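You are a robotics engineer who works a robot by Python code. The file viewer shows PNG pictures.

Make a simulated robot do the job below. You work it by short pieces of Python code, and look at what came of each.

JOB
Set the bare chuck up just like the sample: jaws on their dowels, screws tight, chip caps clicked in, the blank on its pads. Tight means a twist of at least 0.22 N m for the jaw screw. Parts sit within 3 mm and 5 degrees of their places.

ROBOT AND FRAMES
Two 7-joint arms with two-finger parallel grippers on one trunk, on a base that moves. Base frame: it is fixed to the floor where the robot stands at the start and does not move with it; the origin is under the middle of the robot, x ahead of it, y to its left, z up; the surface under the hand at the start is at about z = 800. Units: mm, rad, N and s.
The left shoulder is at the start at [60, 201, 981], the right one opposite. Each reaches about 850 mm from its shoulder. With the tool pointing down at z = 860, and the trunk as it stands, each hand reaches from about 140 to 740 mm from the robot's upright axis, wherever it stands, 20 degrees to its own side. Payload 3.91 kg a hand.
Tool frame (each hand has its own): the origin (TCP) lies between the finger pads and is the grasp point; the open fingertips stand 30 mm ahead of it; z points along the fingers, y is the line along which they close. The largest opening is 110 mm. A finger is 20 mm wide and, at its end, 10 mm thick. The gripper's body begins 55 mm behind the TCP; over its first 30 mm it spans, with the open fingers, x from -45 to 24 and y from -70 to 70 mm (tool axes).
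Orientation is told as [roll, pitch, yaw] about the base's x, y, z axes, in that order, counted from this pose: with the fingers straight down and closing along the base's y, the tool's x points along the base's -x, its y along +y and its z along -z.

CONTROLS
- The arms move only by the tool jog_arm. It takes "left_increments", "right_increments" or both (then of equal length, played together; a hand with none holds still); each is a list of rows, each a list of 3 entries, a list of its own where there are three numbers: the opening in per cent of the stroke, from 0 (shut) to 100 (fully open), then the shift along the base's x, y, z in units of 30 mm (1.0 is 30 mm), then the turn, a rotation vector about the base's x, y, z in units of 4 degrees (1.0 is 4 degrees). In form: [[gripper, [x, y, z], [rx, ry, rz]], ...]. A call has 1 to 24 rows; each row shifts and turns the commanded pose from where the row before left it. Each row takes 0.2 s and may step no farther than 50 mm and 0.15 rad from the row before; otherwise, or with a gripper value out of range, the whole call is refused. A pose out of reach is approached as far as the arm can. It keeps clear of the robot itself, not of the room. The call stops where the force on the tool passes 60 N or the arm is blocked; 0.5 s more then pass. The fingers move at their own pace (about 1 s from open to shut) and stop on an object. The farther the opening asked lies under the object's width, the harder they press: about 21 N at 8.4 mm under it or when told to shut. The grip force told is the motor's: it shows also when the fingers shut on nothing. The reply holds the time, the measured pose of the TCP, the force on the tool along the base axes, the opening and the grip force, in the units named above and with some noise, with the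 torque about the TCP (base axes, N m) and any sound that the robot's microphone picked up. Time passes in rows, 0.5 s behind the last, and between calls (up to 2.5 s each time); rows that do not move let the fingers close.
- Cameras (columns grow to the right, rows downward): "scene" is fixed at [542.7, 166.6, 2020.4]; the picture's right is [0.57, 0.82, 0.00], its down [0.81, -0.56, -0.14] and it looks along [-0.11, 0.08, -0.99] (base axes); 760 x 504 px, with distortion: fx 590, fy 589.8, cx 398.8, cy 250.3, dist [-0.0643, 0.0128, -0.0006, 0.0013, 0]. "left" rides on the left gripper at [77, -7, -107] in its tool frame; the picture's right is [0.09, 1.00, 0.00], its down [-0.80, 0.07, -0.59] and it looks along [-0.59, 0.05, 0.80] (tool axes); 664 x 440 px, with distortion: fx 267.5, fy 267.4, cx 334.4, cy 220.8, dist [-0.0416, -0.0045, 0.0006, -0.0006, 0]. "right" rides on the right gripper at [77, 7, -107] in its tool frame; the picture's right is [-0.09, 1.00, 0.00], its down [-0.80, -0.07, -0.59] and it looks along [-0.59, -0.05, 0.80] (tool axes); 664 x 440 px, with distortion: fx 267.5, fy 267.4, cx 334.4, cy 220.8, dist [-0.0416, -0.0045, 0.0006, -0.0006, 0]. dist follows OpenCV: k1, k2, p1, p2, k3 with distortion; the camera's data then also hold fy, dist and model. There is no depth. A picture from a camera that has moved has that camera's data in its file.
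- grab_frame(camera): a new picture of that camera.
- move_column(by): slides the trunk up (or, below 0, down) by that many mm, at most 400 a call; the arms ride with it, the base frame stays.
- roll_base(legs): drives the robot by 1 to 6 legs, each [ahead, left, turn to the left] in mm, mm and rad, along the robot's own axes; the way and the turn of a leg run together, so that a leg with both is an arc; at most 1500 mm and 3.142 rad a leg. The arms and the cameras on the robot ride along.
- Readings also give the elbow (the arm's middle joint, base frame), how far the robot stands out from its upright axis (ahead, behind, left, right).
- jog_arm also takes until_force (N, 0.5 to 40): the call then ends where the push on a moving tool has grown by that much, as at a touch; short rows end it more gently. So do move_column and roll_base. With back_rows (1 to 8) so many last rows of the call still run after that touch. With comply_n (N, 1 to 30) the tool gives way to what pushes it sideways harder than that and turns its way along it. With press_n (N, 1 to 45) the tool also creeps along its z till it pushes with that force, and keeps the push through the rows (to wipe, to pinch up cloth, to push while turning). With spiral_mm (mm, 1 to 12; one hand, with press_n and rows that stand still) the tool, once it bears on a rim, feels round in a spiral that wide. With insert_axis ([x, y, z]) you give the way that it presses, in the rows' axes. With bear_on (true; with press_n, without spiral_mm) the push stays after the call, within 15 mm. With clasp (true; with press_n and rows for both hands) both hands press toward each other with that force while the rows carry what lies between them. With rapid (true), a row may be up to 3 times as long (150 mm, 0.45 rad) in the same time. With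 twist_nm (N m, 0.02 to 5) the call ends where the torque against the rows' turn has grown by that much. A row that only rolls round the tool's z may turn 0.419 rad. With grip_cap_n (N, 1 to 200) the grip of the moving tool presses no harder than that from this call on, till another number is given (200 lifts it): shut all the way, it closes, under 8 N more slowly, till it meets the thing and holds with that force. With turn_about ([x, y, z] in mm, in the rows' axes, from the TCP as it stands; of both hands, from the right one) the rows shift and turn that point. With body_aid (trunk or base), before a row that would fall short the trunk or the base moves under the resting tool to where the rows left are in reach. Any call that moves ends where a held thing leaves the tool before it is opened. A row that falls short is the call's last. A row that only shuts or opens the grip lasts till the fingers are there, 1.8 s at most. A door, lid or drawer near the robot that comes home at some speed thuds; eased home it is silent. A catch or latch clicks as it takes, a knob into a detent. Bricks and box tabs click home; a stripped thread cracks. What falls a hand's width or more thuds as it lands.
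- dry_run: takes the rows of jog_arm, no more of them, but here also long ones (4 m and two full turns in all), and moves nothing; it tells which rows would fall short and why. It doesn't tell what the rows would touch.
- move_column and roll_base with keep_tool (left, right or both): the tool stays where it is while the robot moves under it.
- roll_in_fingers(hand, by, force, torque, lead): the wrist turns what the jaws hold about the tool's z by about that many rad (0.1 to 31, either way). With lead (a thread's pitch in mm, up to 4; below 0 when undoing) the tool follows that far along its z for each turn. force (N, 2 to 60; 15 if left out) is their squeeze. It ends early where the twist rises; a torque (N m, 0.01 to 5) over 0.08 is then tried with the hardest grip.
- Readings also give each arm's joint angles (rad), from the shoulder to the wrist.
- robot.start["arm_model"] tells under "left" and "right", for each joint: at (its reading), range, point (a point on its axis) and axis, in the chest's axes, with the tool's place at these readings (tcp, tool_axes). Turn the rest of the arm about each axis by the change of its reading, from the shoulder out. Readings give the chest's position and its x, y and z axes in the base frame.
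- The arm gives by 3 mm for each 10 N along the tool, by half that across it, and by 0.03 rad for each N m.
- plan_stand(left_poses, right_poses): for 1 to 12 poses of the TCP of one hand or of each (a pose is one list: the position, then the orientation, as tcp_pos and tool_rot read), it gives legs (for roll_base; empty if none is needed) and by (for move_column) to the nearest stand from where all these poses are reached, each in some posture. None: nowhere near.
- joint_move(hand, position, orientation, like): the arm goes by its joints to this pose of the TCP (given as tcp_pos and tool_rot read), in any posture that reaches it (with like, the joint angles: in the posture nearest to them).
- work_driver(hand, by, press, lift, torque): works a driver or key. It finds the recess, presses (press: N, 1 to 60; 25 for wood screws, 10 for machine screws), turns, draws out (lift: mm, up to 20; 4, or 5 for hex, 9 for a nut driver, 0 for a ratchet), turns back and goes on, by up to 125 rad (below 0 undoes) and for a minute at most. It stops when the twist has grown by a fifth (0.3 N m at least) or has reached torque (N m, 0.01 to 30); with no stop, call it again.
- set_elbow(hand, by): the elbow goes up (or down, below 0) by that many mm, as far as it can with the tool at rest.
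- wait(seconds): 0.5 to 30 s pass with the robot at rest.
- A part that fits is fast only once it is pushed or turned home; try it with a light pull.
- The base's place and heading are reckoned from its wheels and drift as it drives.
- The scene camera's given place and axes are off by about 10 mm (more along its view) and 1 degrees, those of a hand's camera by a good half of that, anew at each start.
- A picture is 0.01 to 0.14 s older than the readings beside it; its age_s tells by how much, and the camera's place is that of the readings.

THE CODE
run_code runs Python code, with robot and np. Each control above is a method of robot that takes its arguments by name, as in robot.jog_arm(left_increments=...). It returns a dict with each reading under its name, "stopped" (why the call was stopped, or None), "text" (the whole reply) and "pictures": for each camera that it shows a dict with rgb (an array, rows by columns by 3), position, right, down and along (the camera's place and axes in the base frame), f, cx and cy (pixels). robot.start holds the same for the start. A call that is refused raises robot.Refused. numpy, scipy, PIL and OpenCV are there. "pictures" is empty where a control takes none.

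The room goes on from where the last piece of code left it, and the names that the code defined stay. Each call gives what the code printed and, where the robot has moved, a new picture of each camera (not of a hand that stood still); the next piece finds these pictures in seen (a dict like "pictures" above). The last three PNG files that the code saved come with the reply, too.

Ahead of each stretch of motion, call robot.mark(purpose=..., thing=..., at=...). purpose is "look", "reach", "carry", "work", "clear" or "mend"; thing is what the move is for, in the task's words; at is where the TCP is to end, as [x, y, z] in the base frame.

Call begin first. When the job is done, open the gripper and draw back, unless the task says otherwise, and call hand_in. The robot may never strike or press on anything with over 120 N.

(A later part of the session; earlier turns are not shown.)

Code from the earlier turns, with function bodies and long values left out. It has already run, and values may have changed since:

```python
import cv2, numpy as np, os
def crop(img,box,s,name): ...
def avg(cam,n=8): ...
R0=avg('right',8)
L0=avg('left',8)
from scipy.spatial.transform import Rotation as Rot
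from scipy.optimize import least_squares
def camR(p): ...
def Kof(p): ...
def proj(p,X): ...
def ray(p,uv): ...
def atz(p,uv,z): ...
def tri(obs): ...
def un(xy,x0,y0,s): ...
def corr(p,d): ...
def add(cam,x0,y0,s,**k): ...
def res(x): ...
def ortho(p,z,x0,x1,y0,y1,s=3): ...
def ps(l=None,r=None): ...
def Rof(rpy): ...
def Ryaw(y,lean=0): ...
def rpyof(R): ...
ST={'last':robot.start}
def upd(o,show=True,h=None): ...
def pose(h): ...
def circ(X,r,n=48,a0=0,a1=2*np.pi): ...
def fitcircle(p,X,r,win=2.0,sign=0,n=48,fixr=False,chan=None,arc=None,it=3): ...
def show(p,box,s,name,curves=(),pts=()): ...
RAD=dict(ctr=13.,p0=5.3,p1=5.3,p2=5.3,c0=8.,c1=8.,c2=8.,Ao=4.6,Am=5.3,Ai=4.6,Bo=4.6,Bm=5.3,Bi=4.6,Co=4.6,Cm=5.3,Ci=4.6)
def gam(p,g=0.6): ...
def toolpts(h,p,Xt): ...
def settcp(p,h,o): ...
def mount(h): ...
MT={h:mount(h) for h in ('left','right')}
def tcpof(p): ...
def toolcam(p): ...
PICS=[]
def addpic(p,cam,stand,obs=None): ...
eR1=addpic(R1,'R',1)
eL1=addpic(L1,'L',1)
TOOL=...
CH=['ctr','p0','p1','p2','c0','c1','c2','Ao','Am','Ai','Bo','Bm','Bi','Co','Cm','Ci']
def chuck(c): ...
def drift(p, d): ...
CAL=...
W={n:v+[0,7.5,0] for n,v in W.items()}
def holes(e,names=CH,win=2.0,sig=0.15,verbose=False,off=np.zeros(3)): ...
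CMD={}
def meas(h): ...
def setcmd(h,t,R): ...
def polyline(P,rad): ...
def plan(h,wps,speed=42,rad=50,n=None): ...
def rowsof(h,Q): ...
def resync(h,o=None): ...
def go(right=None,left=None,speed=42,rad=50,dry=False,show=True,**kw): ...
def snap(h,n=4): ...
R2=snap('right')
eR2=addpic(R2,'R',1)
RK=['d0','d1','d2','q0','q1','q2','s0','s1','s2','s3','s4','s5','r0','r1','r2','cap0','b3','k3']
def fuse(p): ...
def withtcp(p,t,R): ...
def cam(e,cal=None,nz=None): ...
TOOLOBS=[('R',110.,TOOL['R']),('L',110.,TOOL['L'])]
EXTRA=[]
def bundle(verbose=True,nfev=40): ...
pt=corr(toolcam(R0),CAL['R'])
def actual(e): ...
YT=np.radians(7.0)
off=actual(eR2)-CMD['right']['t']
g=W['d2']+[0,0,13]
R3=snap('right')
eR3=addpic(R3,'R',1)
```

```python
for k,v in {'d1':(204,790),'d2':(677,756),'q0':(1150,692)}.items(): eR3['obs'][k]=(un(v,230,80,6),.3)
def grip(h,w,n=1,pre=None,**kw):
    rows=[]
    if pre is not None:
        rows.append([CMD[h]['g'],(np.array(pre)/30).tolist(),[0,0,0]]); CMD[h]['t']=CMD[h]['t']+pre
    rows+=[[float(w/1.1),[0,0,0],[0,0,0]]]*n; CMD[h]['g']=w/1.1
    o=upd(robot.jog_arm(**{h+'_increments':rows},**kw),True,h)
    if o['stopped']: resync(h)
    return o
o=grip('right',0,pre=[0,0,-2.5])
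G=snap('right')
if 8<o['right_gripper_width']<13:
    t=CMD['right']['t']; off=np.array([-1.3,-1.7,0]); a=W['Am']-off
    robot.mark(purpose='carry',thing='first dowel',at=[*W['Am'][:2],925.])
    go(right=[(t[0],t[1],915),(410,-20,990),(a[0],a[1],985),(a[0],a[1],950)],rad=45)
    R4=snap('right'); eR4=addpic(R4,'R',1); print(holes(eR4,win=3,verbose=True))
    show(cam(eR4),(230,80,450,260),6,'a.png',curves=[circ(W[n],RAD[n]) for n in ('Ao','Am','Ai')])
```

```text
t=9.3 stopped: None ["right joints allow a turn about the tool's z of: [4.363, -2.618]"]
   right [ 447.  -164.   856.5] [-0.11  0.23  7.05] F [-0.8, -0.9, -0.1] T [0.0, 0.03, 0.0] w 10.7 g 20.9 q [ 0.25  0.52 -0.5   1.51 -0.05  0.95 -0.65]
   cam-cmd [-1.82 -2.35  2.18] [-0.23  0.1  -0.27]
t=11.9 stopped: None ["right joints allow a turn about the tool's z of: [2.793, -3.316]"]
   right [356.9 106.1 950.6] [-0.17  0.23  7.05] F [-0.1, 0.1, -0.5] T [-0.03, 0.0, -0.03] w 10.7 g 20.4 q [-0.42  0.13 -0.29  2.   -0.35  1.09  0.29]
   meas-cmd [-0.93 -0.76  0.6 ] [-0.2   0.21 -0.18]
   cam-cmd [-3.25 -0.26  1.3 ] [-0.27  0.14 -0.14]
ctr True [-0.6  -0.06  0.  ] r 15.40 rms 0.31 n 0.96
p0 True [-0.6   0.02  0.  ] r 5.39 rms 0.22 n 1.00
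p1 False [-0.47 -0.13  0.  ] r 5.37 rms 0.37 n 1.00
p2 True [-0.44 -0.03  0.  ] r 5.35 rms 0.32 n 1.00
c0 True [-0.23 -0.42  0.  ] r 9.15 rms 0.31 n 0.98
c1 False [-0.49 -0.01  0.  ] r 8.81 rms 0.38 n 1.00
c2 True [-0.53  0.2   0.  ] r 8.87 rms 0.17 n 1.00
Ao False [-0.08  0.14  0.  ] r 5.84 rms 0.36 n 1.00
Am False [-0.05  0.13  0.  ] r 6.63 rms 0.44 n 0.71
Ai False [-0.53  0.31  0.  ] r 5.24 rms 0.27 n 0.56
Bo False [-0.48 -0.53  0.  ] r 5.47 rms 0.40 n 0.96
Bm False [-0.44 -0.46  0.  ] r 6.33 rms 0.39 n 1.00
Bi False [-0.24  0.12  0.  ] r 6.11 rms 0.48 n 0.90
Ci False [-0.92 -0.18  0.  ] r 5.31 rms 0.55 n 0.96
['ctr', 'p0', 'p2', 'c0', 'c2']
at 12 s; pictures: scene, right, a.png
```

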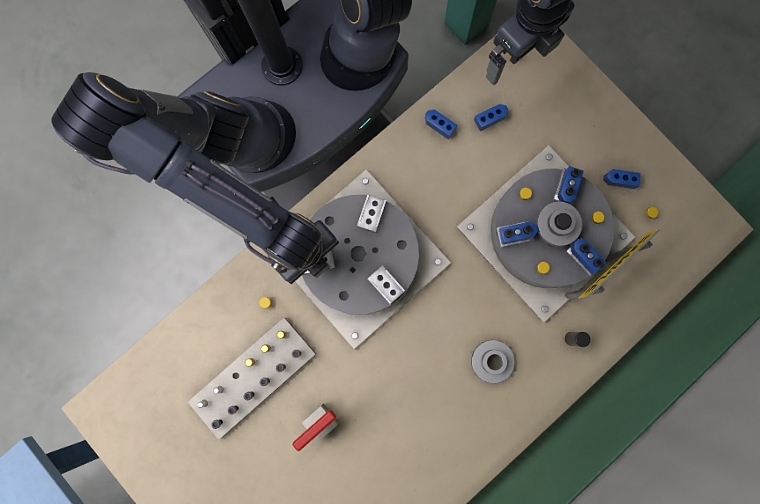

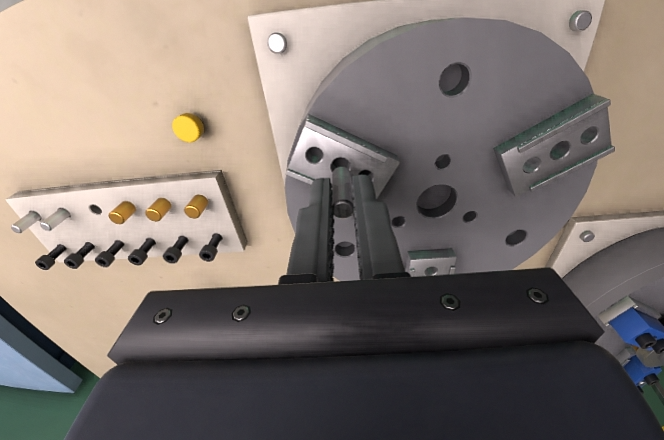

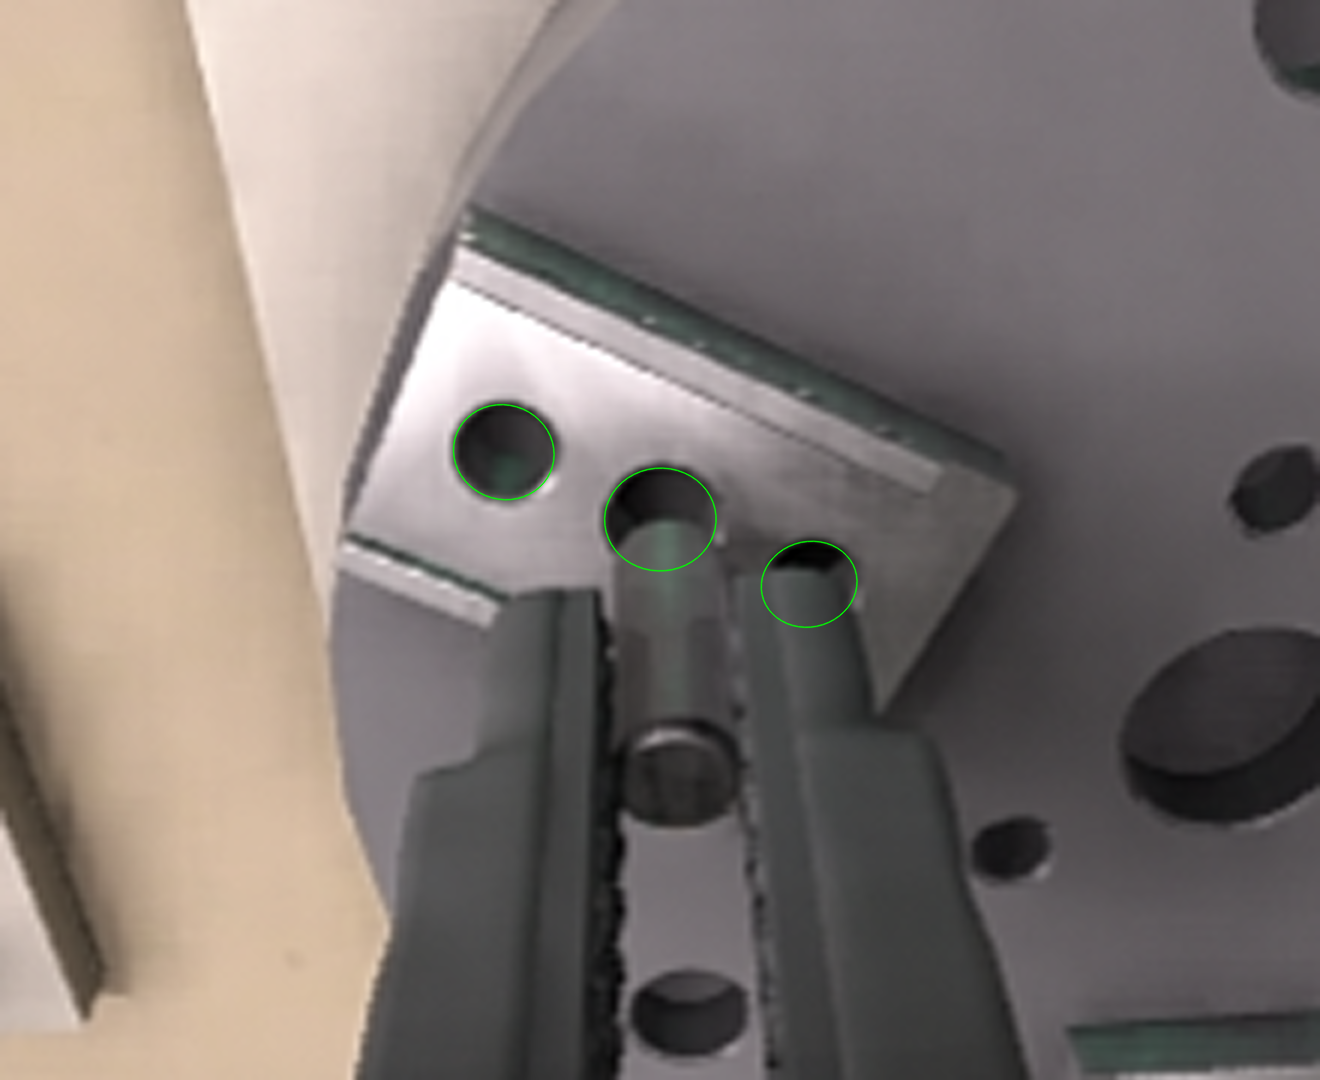

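```python
def holes(e,names=CH,win=2.5,verbose=False,off=np.zeros(3),skip=()):
    p=cam(e); H,Wd=p['rgb'].shape[:2]; out=[]
    for n in names:
        if n in skip: continue
        uv=proj(p,W[n]+off)[0]
        if not(10<uv[0]<Wd-10 and 10<uv[1]<min(H-10,272 if e['cam']!='S' else 999)) or (W[n]-p['position'])@p['along']<20: continue
        f=fitcircle(p,W[n]+off,RAD[n],win=win,sign=1)
        good=f is not None and f['n']>0.88 and f['rms']<0.5 and abs(f['r']-RAD[n])<0.5
        if good: e['obs'][n]=(f['uv'],max(.15,f['rms']*.7)); out.append(n)
        if verbose and f: print(n,good,f['X']-W[n],'r %.2f rms %.2f n %.2f'%(f['r'],f['rms'],f['n']))
    return out
RAD.update(ctr=15.4,c0=8.95,c1=8.95,c2=8.95,Am=6.45,Bm=6.45,Cm=6.45,Ao=5.65,Ai=5.65,Bo=5.65,Bi=5.65,Co=5.65,Ci=5.65)
print(holes(eR4,skip=('Am','Ai')))
eG=addpic(G,'R',1)
def track(e,src,names,r=5):
    """carry picked points over from a picture taken at nearly the same pose"""
    a=cv2.cvtColor(src['p']['rgb'],cv2.COLOR_RGB2GRAY); b=cv2.cvtColor(e['p']['rgb'],cv2.COLOR_RGB2GRAY)
    p0=np.array([src['obs'][n][0] for n in names],np.float32); p1,stt,er=cv2.calcOpticalFlowPyrLK(a,b,p0,None,winSize=(15,15),maxLevel=1)
    for n,u in zip(names,p1): e['obs'][n]=(u.astype(float),src['obs'][n][1])
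track(eG,eR3,['d1','q0'])
bundle()
TC={h:None for h in ('left','right')}
def tcam(p): return corr(toolcam(p),CAL['R' if p['h']=='right' else 'L'])
def tcpe(e):
    n=e.get('nz',np.zeros(6)); cam(e); return e['base'][0]+n[:3],Rot.from_rotvec(n[3:]).as_matrix()@e['base'][1]
def intool(e,X): t,R=tcpe(e); return (np.array(X)-t)@R
print('dowel top in tool at grasp',intool(eR3,W['d2']),intool(eG,W['d2']))
pt=tcam(R4)
for z in (12,13,14,15): print(z,atz(pt,[un((682,778),230,80,6)],z))
for z in (48,50,52,54): print(z,atz(pt,[un((665,520),230,80,6)],z)-[5.5,0,0])
print('hole in tool',intool(eR4,W['Am']), tcpe(eR4)[0]-CMD['right']['t'],np.degrees(rpyof(tcpe(eR4)[1])))
```

```text
['ctr', 'p0', 'p1', 'p2', 'c0', 'c1', 'c2', 'Ao', 'Bo', 'Bm', 'Bi']
S [  3.89   7.78 -15.28] [-0.46  0.11 -0.26] sd [2.34 2.54 1.25] [0.12 0.11 0.07]
R [-3.75 -2.98  5.33] [-0.15 -0.24  0.08] sd [0.12 0.39 0.89] [0.07 0.05 0.04]
L [ 4.18 -5.13 -2.88] [ 0.2   0.75 -0.66] sd [0.14 0.41 0.93] [0.08 0.06 0.05]
chuck [389.95 183.25   0.12 873.14 885.68  34.03  87.91  84.96  18.96] 7.071738950748872 sd [0.52 0.32 0.   0.97 0.96 0.06 0.1  0.09 0.05]
tool [  9.18  55.12  29.52  23.11 -63.16  24.67  44.99]
{0: (array([1.18, 1.18]), 0.02)}
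nfev 9 rms/sig [0.4, 0.5, 0.5, 0.5, 0.4, 0.2, 0.3, 0.7, 0.9, 0.7, 0.6, 0.5, 1.0, 0.1, 0.5]
nz last [[ 0.46 -0.09 -0.78 -0.01 -0.01 -0.01]
 [ 0.09  0.02 -0.31  0.01  0.   -0.02]
 [ 0.33 -0.26  0.34 -0.    0.01 -0.05]
 [-0.91  0.48 -0.05 -0.02  0.    0.03]]
dowel top in tool at grasp [-0.26 -0.16 15.76] [-2.   -0.22 15.11]
12 [[-0.04  0.2  12.  ]]
13 [[-0.71  0.18 13.  ]]
14 [[-1.39  0.16 14.  ]]
15 [[-2.07  0.13 15.  ]]
48 [[ 1.52 -0.13 48.  ]]
50 [[ 0.59 -0.17 50.  ]]
52 [[-0.34 -0.21 52.  ]]
54 [[-1.28 -0.25 54.  ]]
hole in tool [-0.88 -0.94 65.61] [-1.76 -0.77  1.29] [-0.21  0.21  7.01]
at 12 s; pictures: none, as the robot has not moved
```

```python
def slide(h,d,step=4.,first=None,show=True,**kw):
    d=np.array(d,float); n=int(min(22,max(1,np.ceil(np.linalg.norm(d)/step)))); g=CMD[h]['g']
    rows=[[g,(d/n/30).tolist(),[0,0,0]] for i in range(n)]; tot=d.copy()
    if first is not None: rows=[[g,(np.array(first)/30).tolist(),[0,0,0]]]+rows; tot=tot+first
    o=upd(robot.jog_arm(**{h+'_increments':rows},**kw),show,h)
    CMD[h]['t']=CMD[h]['t']+tot
    if o['stopped']: resync(h)
    return o
t,R=tcpe(eR4); d=R@np.array([0.1,-0.75,0])
o=slide('right',[0,0,-24],step=4,first=[d[0],d[1],-5],until_force=6)
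print(o['text'][:600])
```

```text
t=13.9 stopped: stopped in row 7 (right hand): the force on the tool changed by as much as was asked; the commanded pose now lies on the row's line, as far along as the tool got ["right joints allow a turn about the tool's z of: [2.793, -3.316]", "stopped in row 7 (right hand): the force on the tool changed by as much as was asked; the commanded pose now lies on the row's line, as far along as the tool got"]
   right [356.7 105.2 928.6] [-0.17  0.4   7.05] F [-2.4, 0.2, 1.8] T [0.0, 0.13, 0.01] w 10.7 g 20.7 q [-0.39  0.18 -0.3   2.04 -0.35  1.01  0.29]
time_s: 13.9
left_tcp_pos: [302.0, 576.6, 1154.6]
left_tool_rot: [0.001, 0.001, 0.109]
left_contact_force: [0.3, -0.5, -0.1]
left_ft_torque: [0.02, 0.02, -0.01]
left_gripper_width: 110.1
left_finger_force: 0.1
left_joint angles: [-0.187, 0.005, 0.061, 1.443, -0.346, 1.772, 0.192]
left_elbow: [-5.8, 603.0, 1301.0]
right_tcp_pos: [356.7, 105.2, 928.6]
right_tool_rot: [-0.003, 0.007, 0.123]
right_contact_force: [-2.4, 0.2, 1.8]
right_ft_torque: [0.0, 0.13, 0.01]
right_gripper_width: 10.7
right_finger_force: 20.7
right_joint angles: [-0.394, 0.176, -0.302, 2.037, -0.354, 1.007, 0.286]
right_elbow:
at 14 s; pictures: scene, right
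```

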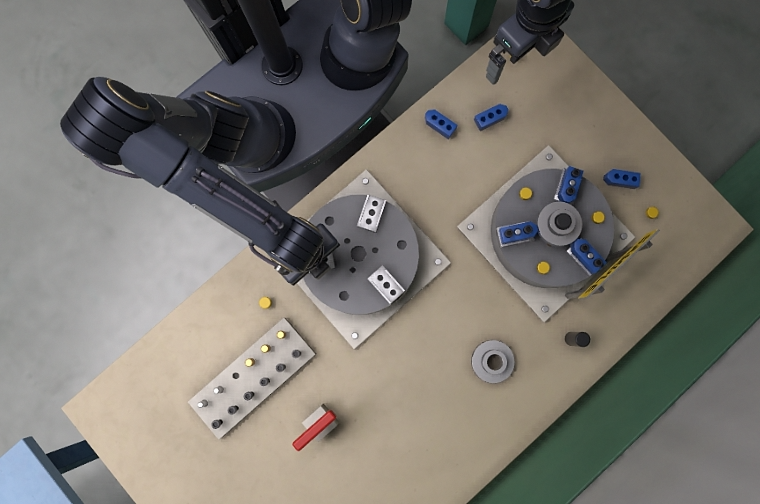

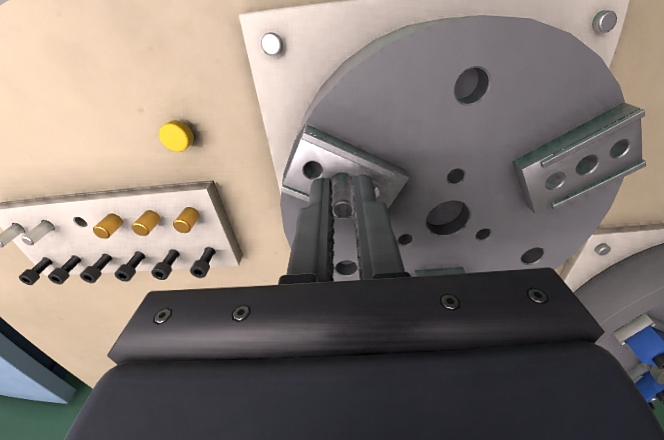

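```python
print({n:W[n] for n in ('sBm','sBi','sBo','sc0','sc1','sc2','spost','J0m','J1m','J2m')})
def press(h,n,rows=5,**kw):
    o=upd(robot.jog_arm(**{h+'_increments':[[CMD[h]['g'],[0,0,0],[0,0,0]]]*rows},press_n=n,**kw),True,h); resync(h); return o
robot.mark(purpose='work',thing='first dowel: press home',at=[*W['Am'][:2],924.])
o=press('right',20,rows=5)
R5=snap('right'); eR5=addpic(R5,'R',1); print(holes(eR5,skip=('Am','Ai')))
def refine(e):
    ns=[n for n in e['obs'] if n in W]; X=[W[n] for n in ns]; uv=np.array([e['obs'][n][0] for n in ns]); sg=np.array([e['obs'][n][1] for n in ns])[:,None]
    q=least_squares(lambda z:np.r_[((proj(cam(e,None,z),X)-uv)/sg).ravel(),z/[1,1,1,.0015,.0015,.0015]],np.zeros(6),loss='soft_l1',x_scale=[1,1,1,.002,.002,.002]); e['nz']=q.x
    t,R=tcpe(e); print('   tcp by picture',t,np.degrees(rpyof(R)),'nz',q.x[:3],'n',len(ns),'rms %.2f'%np.sqrt(np.mean(q.fun[:-6]**2))); return t,R
refine(eR5)
show(cam(eR5),(270,120,420,240),8,'a.png',curves=[circ(W['Am'],6.45),circ([*W['Am'][:2],910.5],6)])
```

```text
{'sBm': array([515.53, 605.11, 914.26]), 'sBi': array([527.75, 590.4 , 919.37]), 'sBo': array([504.59, 621.16, 919.07]), 'sc0': array([480.04, 527.04, 883.88]), 'sc1': array([601.02, 618.9 , 884.3 ]), 'sc2': array([619.82, 467.73, 883.37]), 'spost': array([567.55, 537.93, 935.06]), 'J0m': array([249.12, 488.71, 822.85]), 'J1m': array([295.68, 584.97, 823.94]), 'J2m': array([568.48, 742.3 , 824.97])}
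t=15.2 stopped: None ["right joints allow a turn about the tool's z of: [4.189, -3.316]"]
   right [357.5 104.9 923.2] [-0.29  0.17  6.99] F [-3.7, -0.7, 16.1] T [0.02, 0.1, 0.01] w 10.9 g 20.7 q [-0.39  0.18 -0.3   2.04 -0.36  0.99  0.28]
   cam-cmd [-0.18  0.47 -0.13] [ 0.18 -0.12  0.01]
['ctr', 'p0', 'p1', 'p2', 'c0', 'c1', 'c2', 'Ao', 'Bo', 'Bi']
   tcp by picture [357.57 105.62 924.58] [-0.24  0.11  7.  ] nz [0.16 0.48 1.44] n 10 rms 0.44
at 15 s; pictures: scene, right, a.png
```

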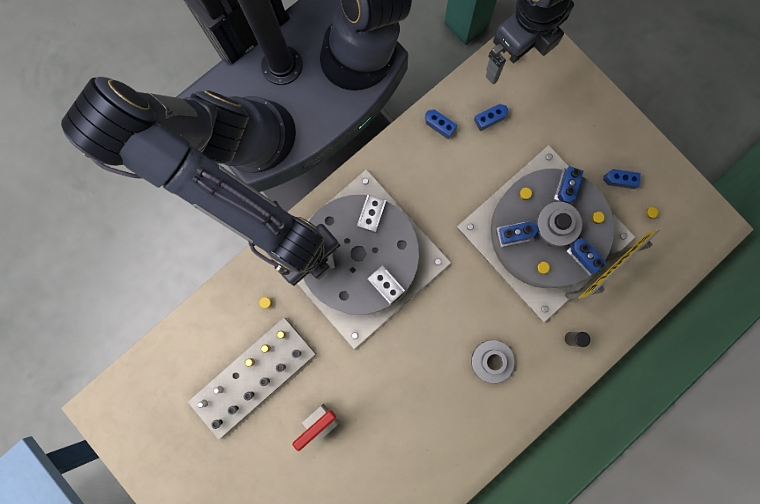

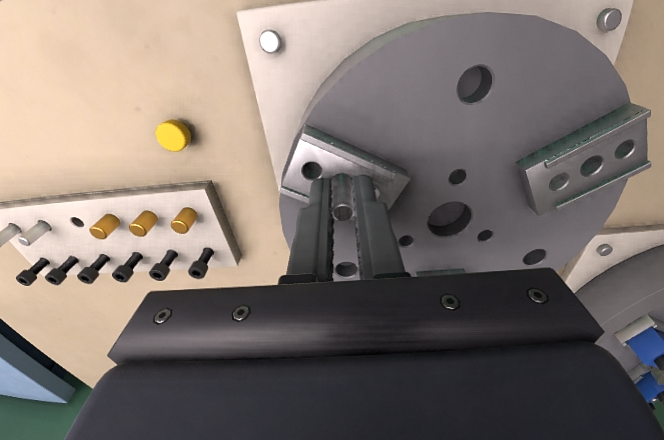

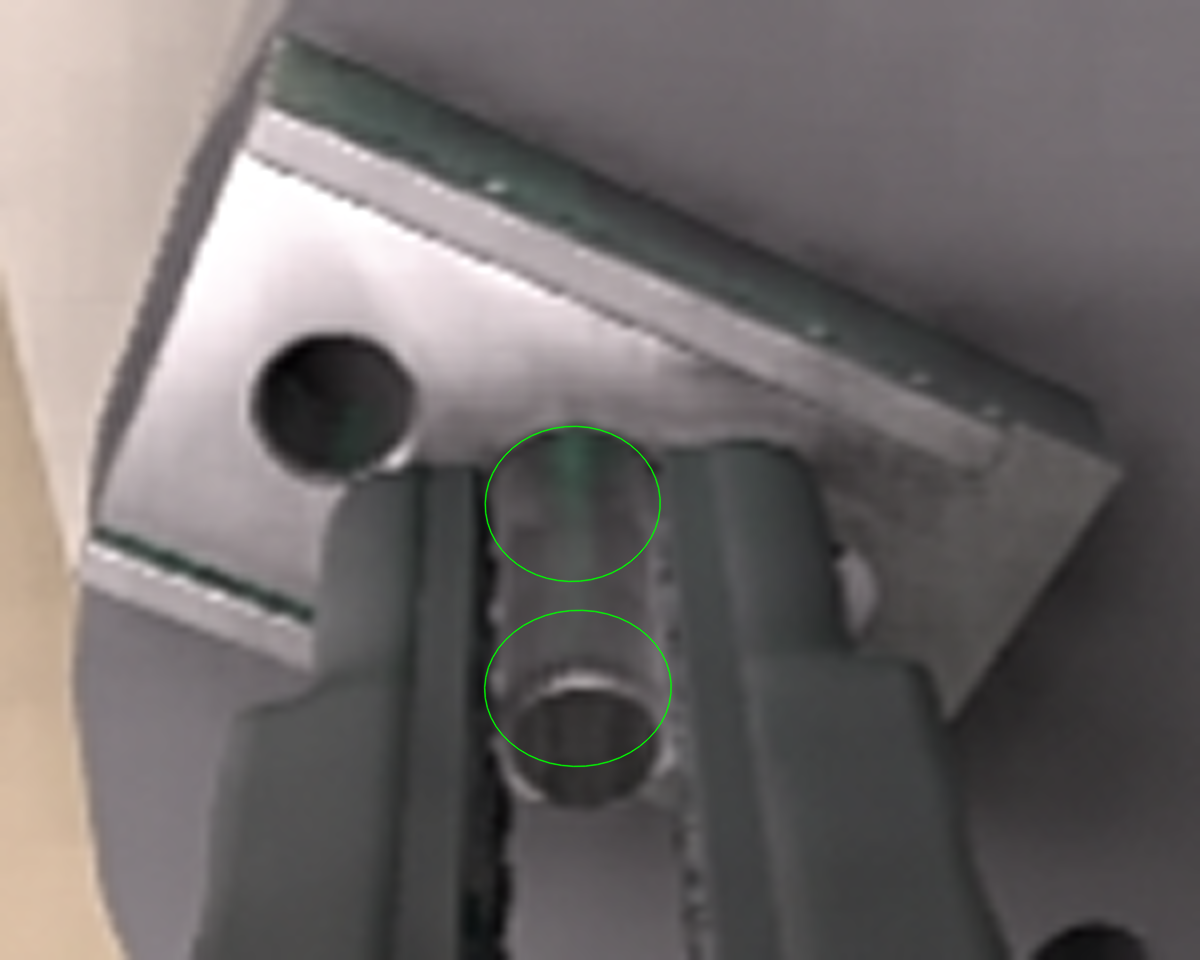

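```python
def ztop(e,uv,xy):
    p=cam(e); f=lambda z:(proj(p,[xy[0],xy[1],z[0]])[0]-uv); q=least_squares(f,[900.]); return q.x[0],q.fun
print(ztop(eR5,un((582,738),270,120,8),W['Am']))
def still(h,n=2):
    return [[CMD[h]['g'],[0,0,0],[0,0,0]]]*n
def nudge(h,d,n=1,hold=2,**kw):
    d=np.array(d,float); g=CMD[h]['g']
    o=upd(robot.jog_arm(**{h+'_increments':[[g,(d/n/30).tolist(),[0,0,0]]]*n+still(h,hold)},**kw),True,h); CMD[h]['t']=CMD[h]['t']+d
    if o['stopped']: resync(h)
    return o
robot.mark(purpose='work',thing='first dowel: light pull',at=[*W['Am'][:2],927.])
o=nudge('right',[0,0,4],2)
R6=snap('right'); eR6=addpic(R6,'R',1); holes(eR6,skip=('Am','Ai')); refine(eR6)
show(cam(eR6),(270,120,420,240),8,'a.png',curves=[circ(W['Am'],6.45),circ([*W['Am'][:2],914],6)])
```

```text
(np.float64(915.9713678126981), array([-0.4 ,  0.01]))
t=16.1 stopped: None ["right joints allow a turn about the tool's z of: [2.793, -3.316]"]
   right [357.5 104.9 923.3] [-0.29  0.17  6.99] F [-0.3, -0.4, 4.2] T [0.0, 0.02, 0.02] w 10.7 g 20.3 q [-0.39  0.18 -0.3   2.04 -0.36  0.99  0.29]
   cam-cmd [-0.26  0.36 -4.09] [ 0.15 -0.07 -0.02]
   tcp by picture [357.52 105.53 924.65] [-0.25  0.15  6.98] nz [0.15 0.45 1.44] n 8 rms 0.46
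at 16 s; pictures: scene, a.png
```

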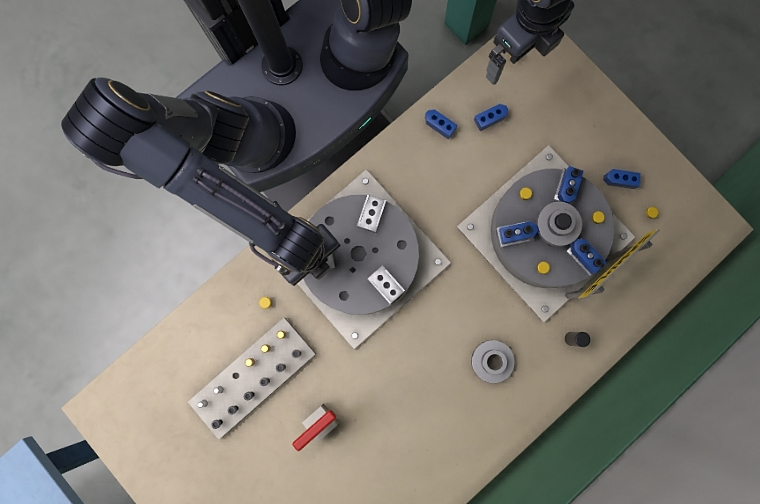

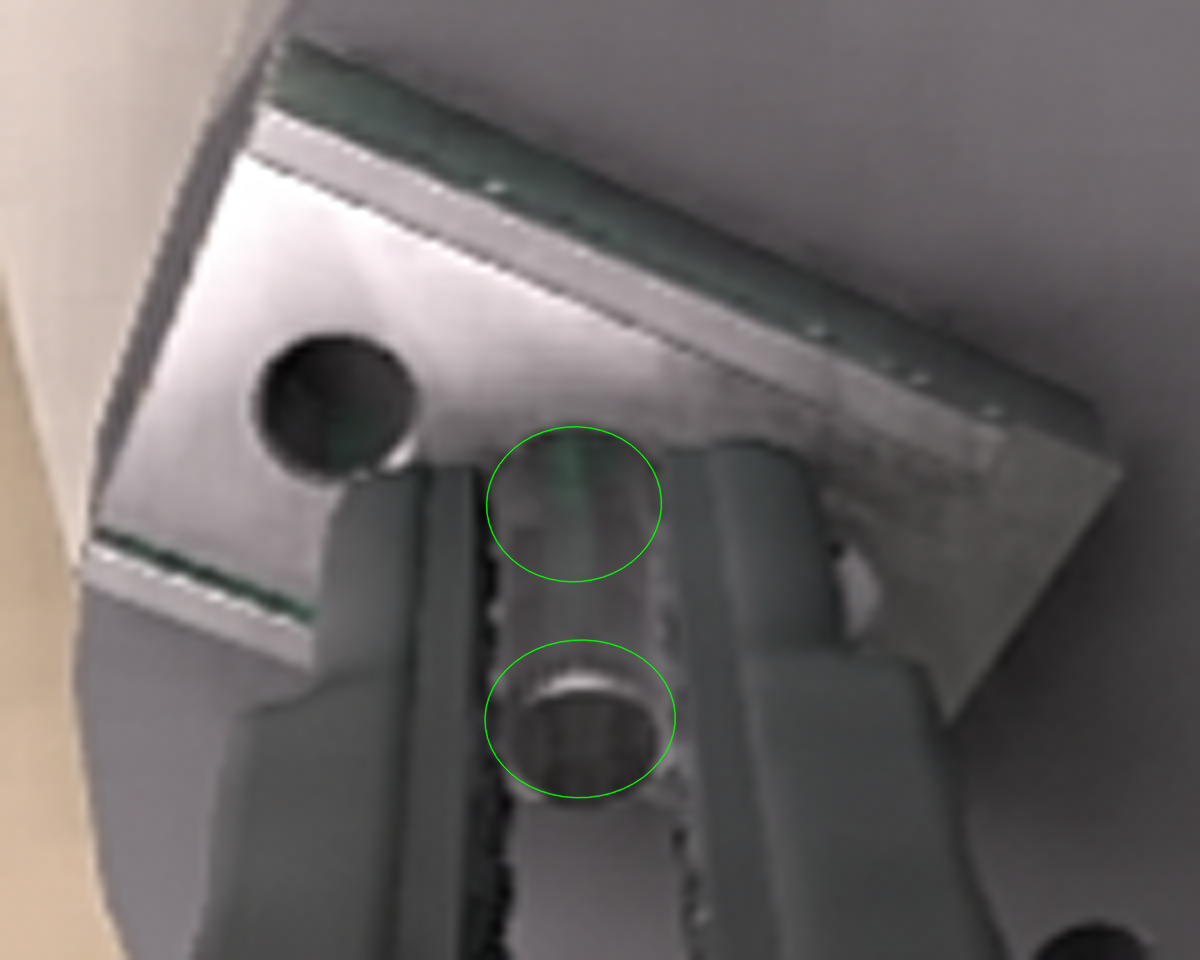

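```python
o=nudge('right',[0,0,3],2)
R7=snap('right'); eR7=addpic(R7,'R',1); holes(eR7,skip=('Am','Ai')); refine(eR7)
show(cam(eR7),(270,120,420,240),8,'a.png',curves=[circ(W['Am'],6.45),circ([*W['Am'][:2],914],6)])
```

```text
t=17.2 stopped: None ["right joints allow a turn about the tool's z of: [2.793, -3.316]"]
   right [357.9 104.7 925.3] [-0.11  0.34  7.05] F [-1.9, 1.9, -1.4] T [0.1, 0.07, 0.02] w 10.7 g 20.9 q [-0.39  0.18 -0.3   2.04 -0.35  1.    0.28]
   cam-cmd [-0.23  0.24 -4.08] [0.18 0.07 0.07]
   tcp by picture [357.64 105.21 925.92] [-0.14  0.35  7.01] nz [0.06 0.29 0.21] n 9 rms 0.43
at 17 s; pictures: scene, a.png
```

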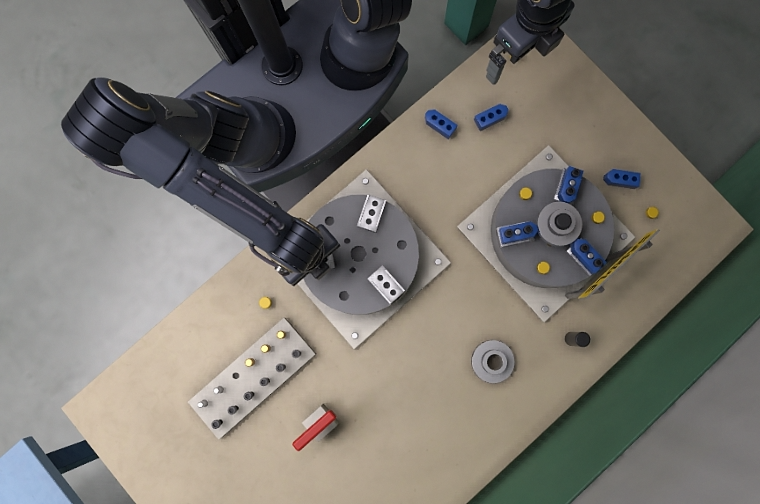

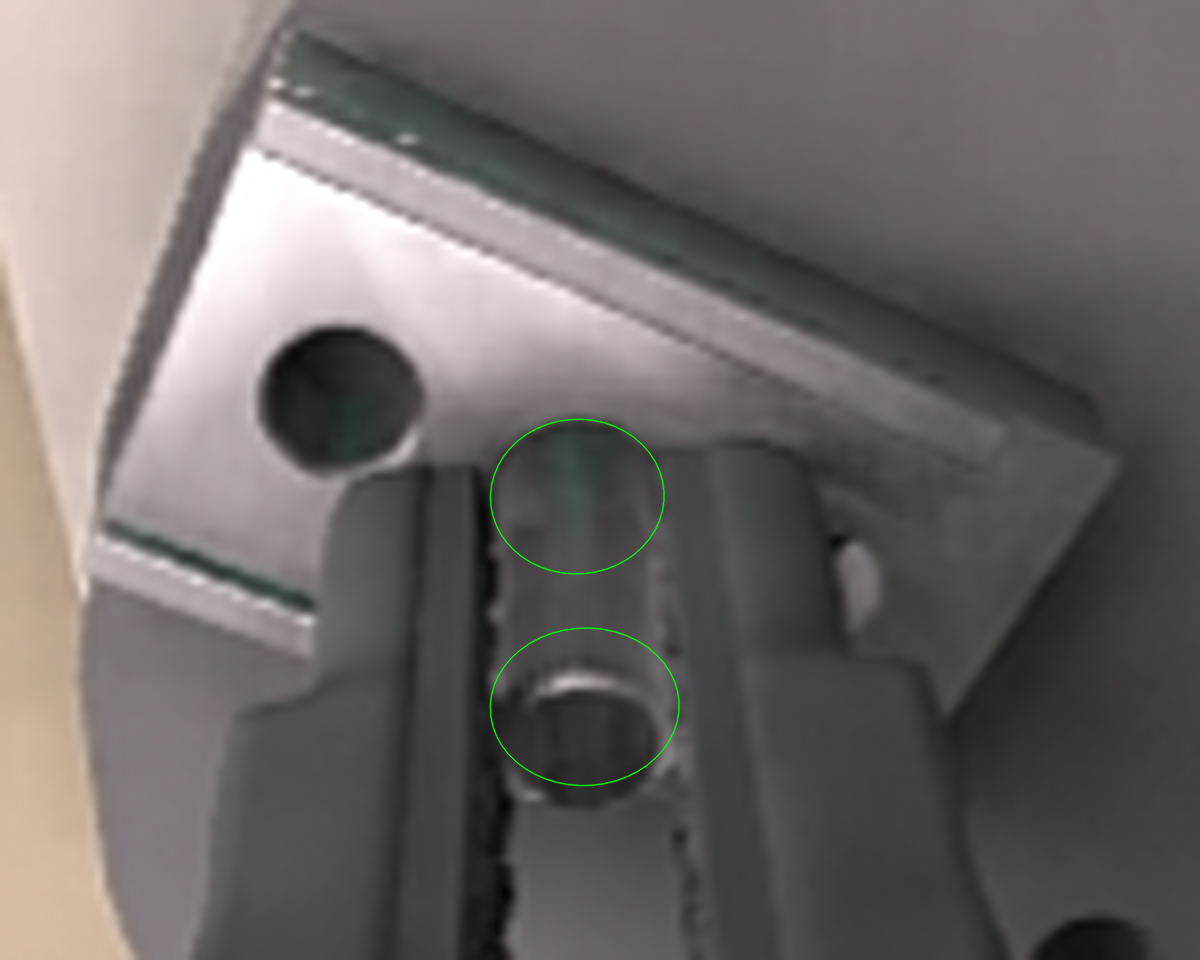

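```python
sc=(W['sc0']+W['sc1']+W['sc2'])/3; print(sc,[W[n] for n in ('sb0','sb1','sb3','b0','b1','b2','b3')])
cs=CAL['ch'].copy(); cs[:2]=sc[:2]; SW=chuck(cs)
def cz(n,z,r): return circ([*SW[n][:2],z],r)
cur=[cz(k+'m',914,6) for k in 'ABC']+[cz(k+j,919.5,7.5) for k in 'ABC' for j in 'io']+[cz('c%d'%i,883.5,12.5) for i in range(3)]
show(gam(cam(eL1)),(210,190,350,290),10,'a.png',curves=cur)
show(gam(cam(eR1)),(410,180,600,280),8,'b.png',curves=cur)
show(gam(cam(PICS[0])),(490,160,620,285),10,'c.png',curves=cur)
```

```text
[566.96 537.89 883.85] [array([467.35, 409.32, 813.57]), array([438.91, 637.73, 813.3 ]), array([695.72, 437.95, 813.03]), array([290.02,  55.14, 814.78]), array([261.13, 283.44, 807.97]), array([489.08, 310.93, 814.53]), array([517.86,  82.75, 814.73])]
at 17 s; pictures: a.png, b.png, c.png
```

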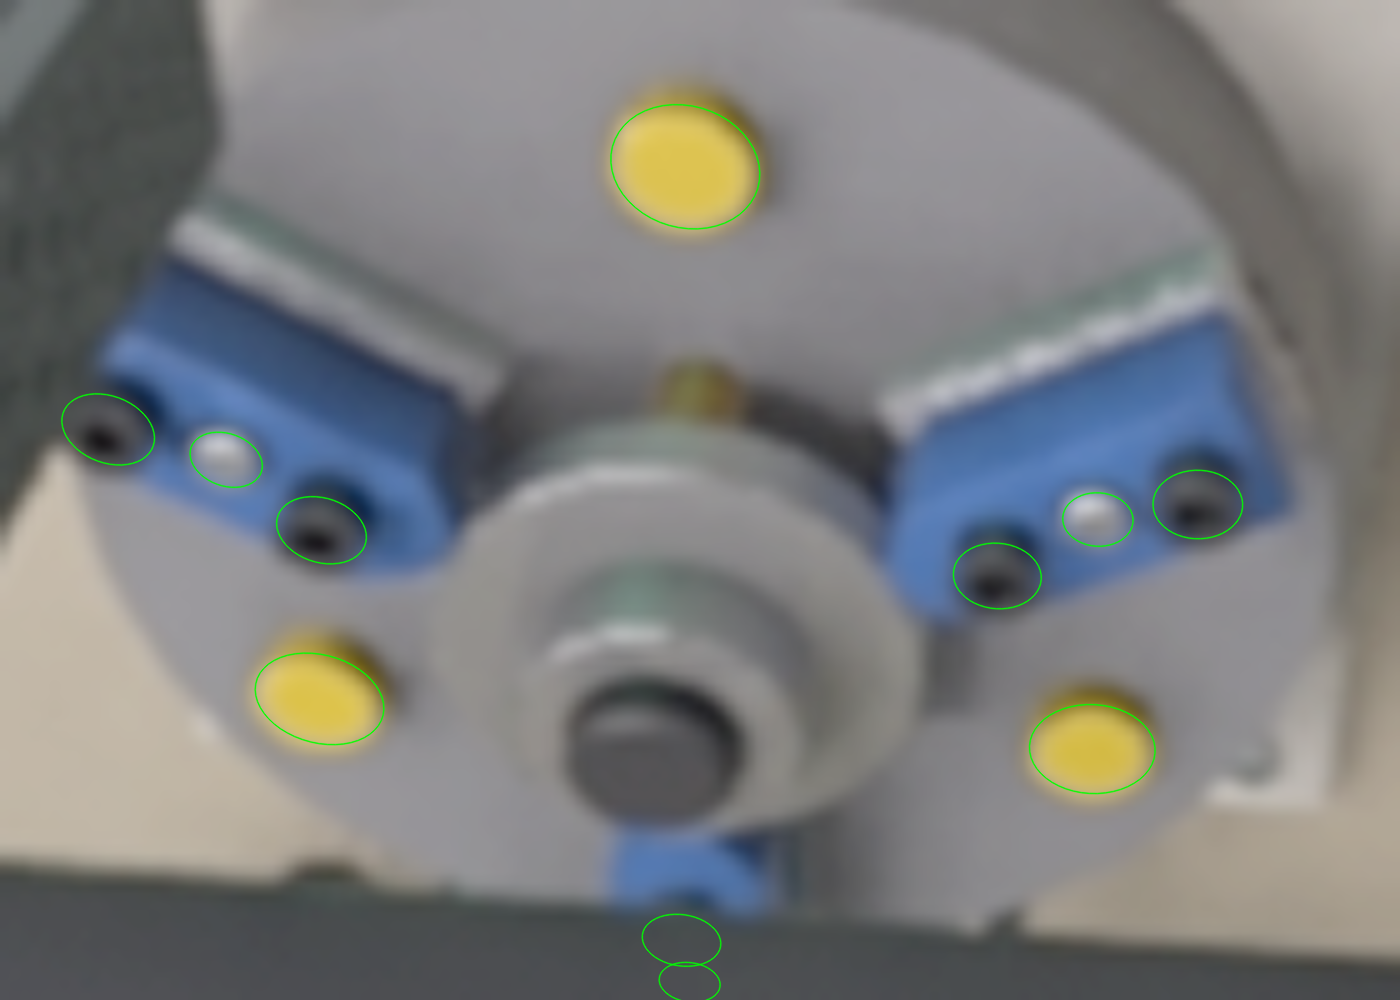

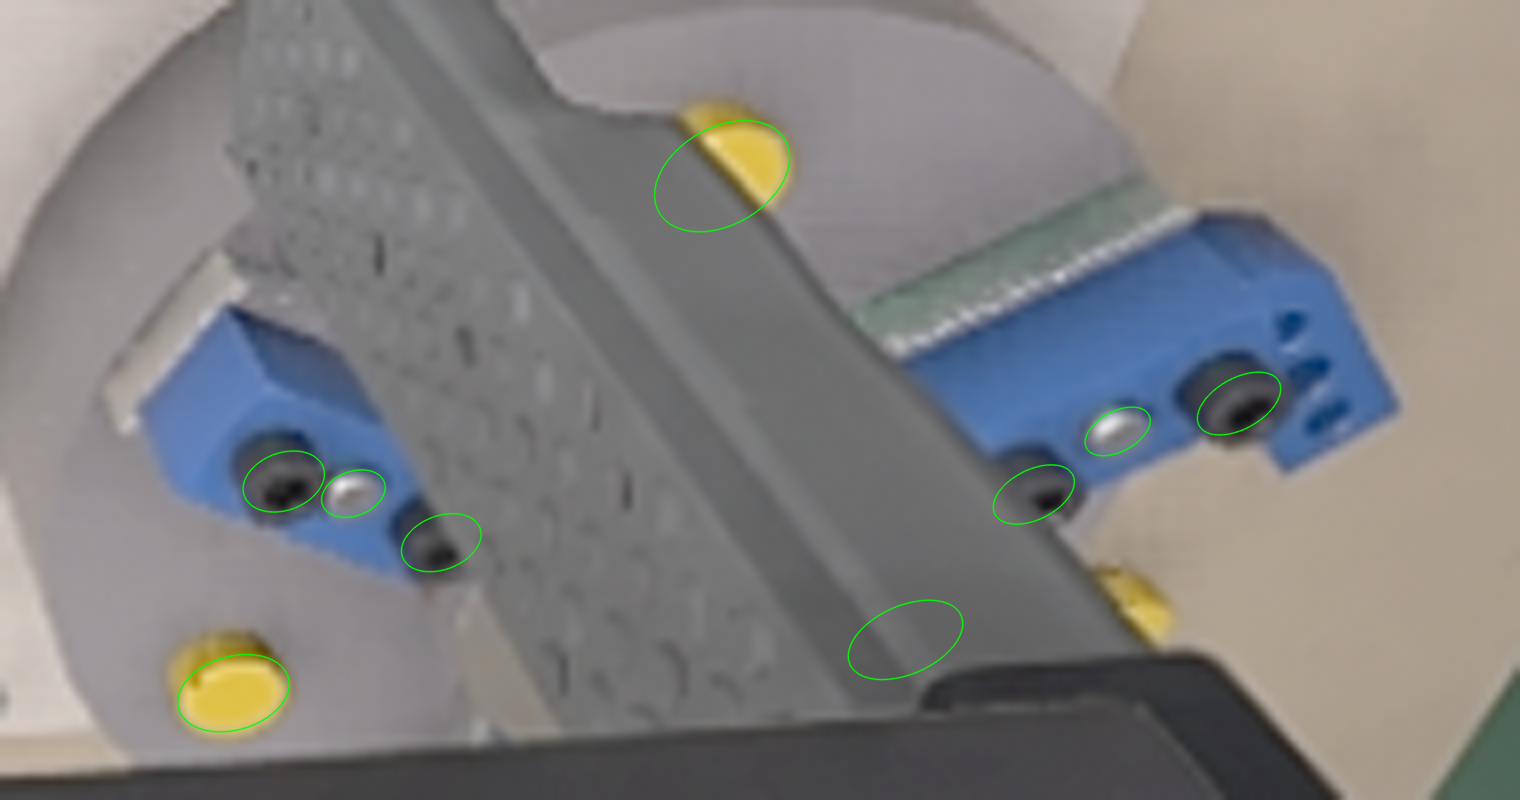

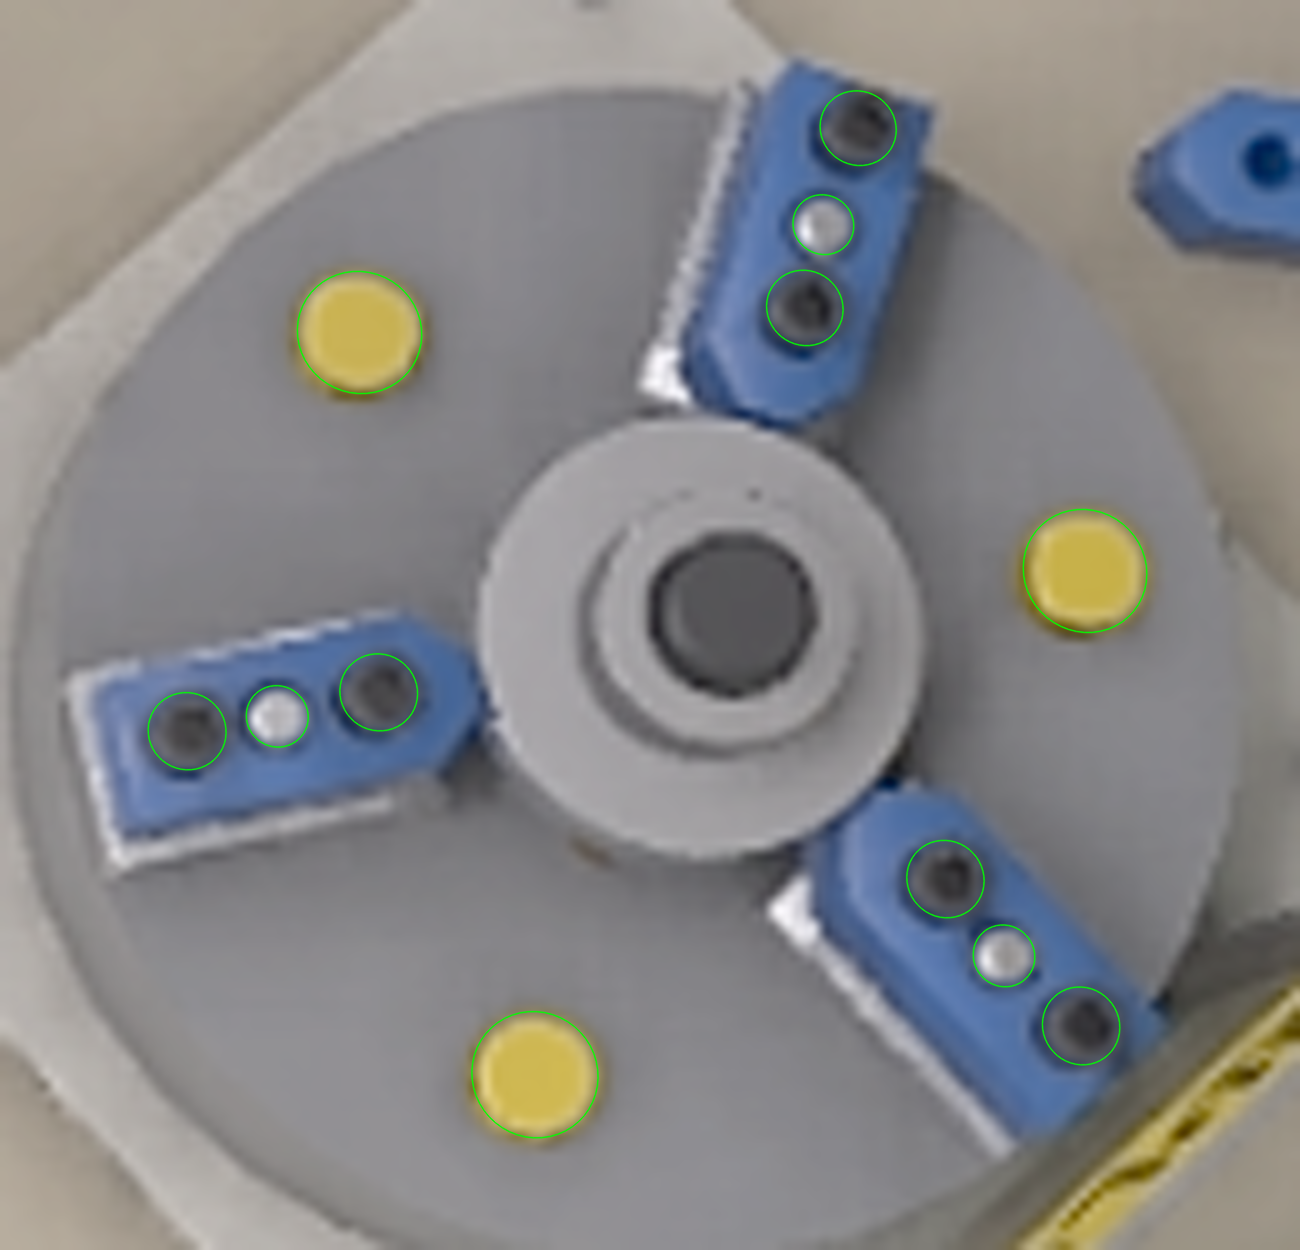

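```python
def sync(h,e=None):
    if e is None:
        p=avg(h,1); settcp(p,h,ST['last']); t,R=tcpof(fuse(p))
    else: t,R=tcpe(e)
    CMD[h]['t']=t; CMD[h]['R']=R
def fused(h):
    p=avg(h,1); settcp(p,h,ST['last']); return tcpof(fuse(p))
robot.mark(purpose='clear',thing='first dowel',at=[*W['Am'][:2],975.])
o=grip('right',24,pre=[0,0,-2.5])
sync('right'); t=CMD['right']['t']; g=W['d1']+[0,0,13]
robot.mark(purpose='reach',thing='second dowel',at=g.tolist())
go(right=[(t[0],t[1],985),(420,-60,975),(g[0],g[1],935,YT),(g[0],g[1],g[2]+24)],rad=45)
Ra=snap('right'); ea=addpic(Ra,'R',1); print(intool(ea,W['d1']))
show(cam(ea),(230,100,450,240),6,'a.png',curves=[circ(W[n],6) for n in ('d0','d1')]+[circ([*W['d2'][:2],813.7],6.6)],pts=[W['r0'],W['q0']])
```

```text
t=18.1 stopped: None ["right joints allow a turn about the tool's z of: [2.793, -3.316]"]
   right [357.4 103.5 922.2] [0.06 0.34 6.99] F [0.6, -0.9, 0.9] T [-0.01, 0.03, -0.01] w 23.9 g 0.1 q [-0.39  0.18 -0.3   2.04 -0.35  0.99  0.28]
t=21.0 stopped: None ["right joints allow a turn about the tool's z of: [4.363, -2.443]"]
   right [ 454.5 -206.4  876. ] [-0.11  0.    7.16] F [-0.7, 0.5, -0.8] T [0.02, 0.02, -0.02] w 23.9 g 0.1 q [ 0.34  0.53 -0.47  1.36 -0.03  1.06 -0.73]
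   meas-cmd [ 1.08 -1.04 -1.66] [-0.11 -0.01  0.16]
   cam-cmd [ 0.57 -0.85 -1.69] [-0.17 -0.13  0.02]
[ 0.73  1.13 35.32]
at 21 s; pictures: scene, right, a.png
```

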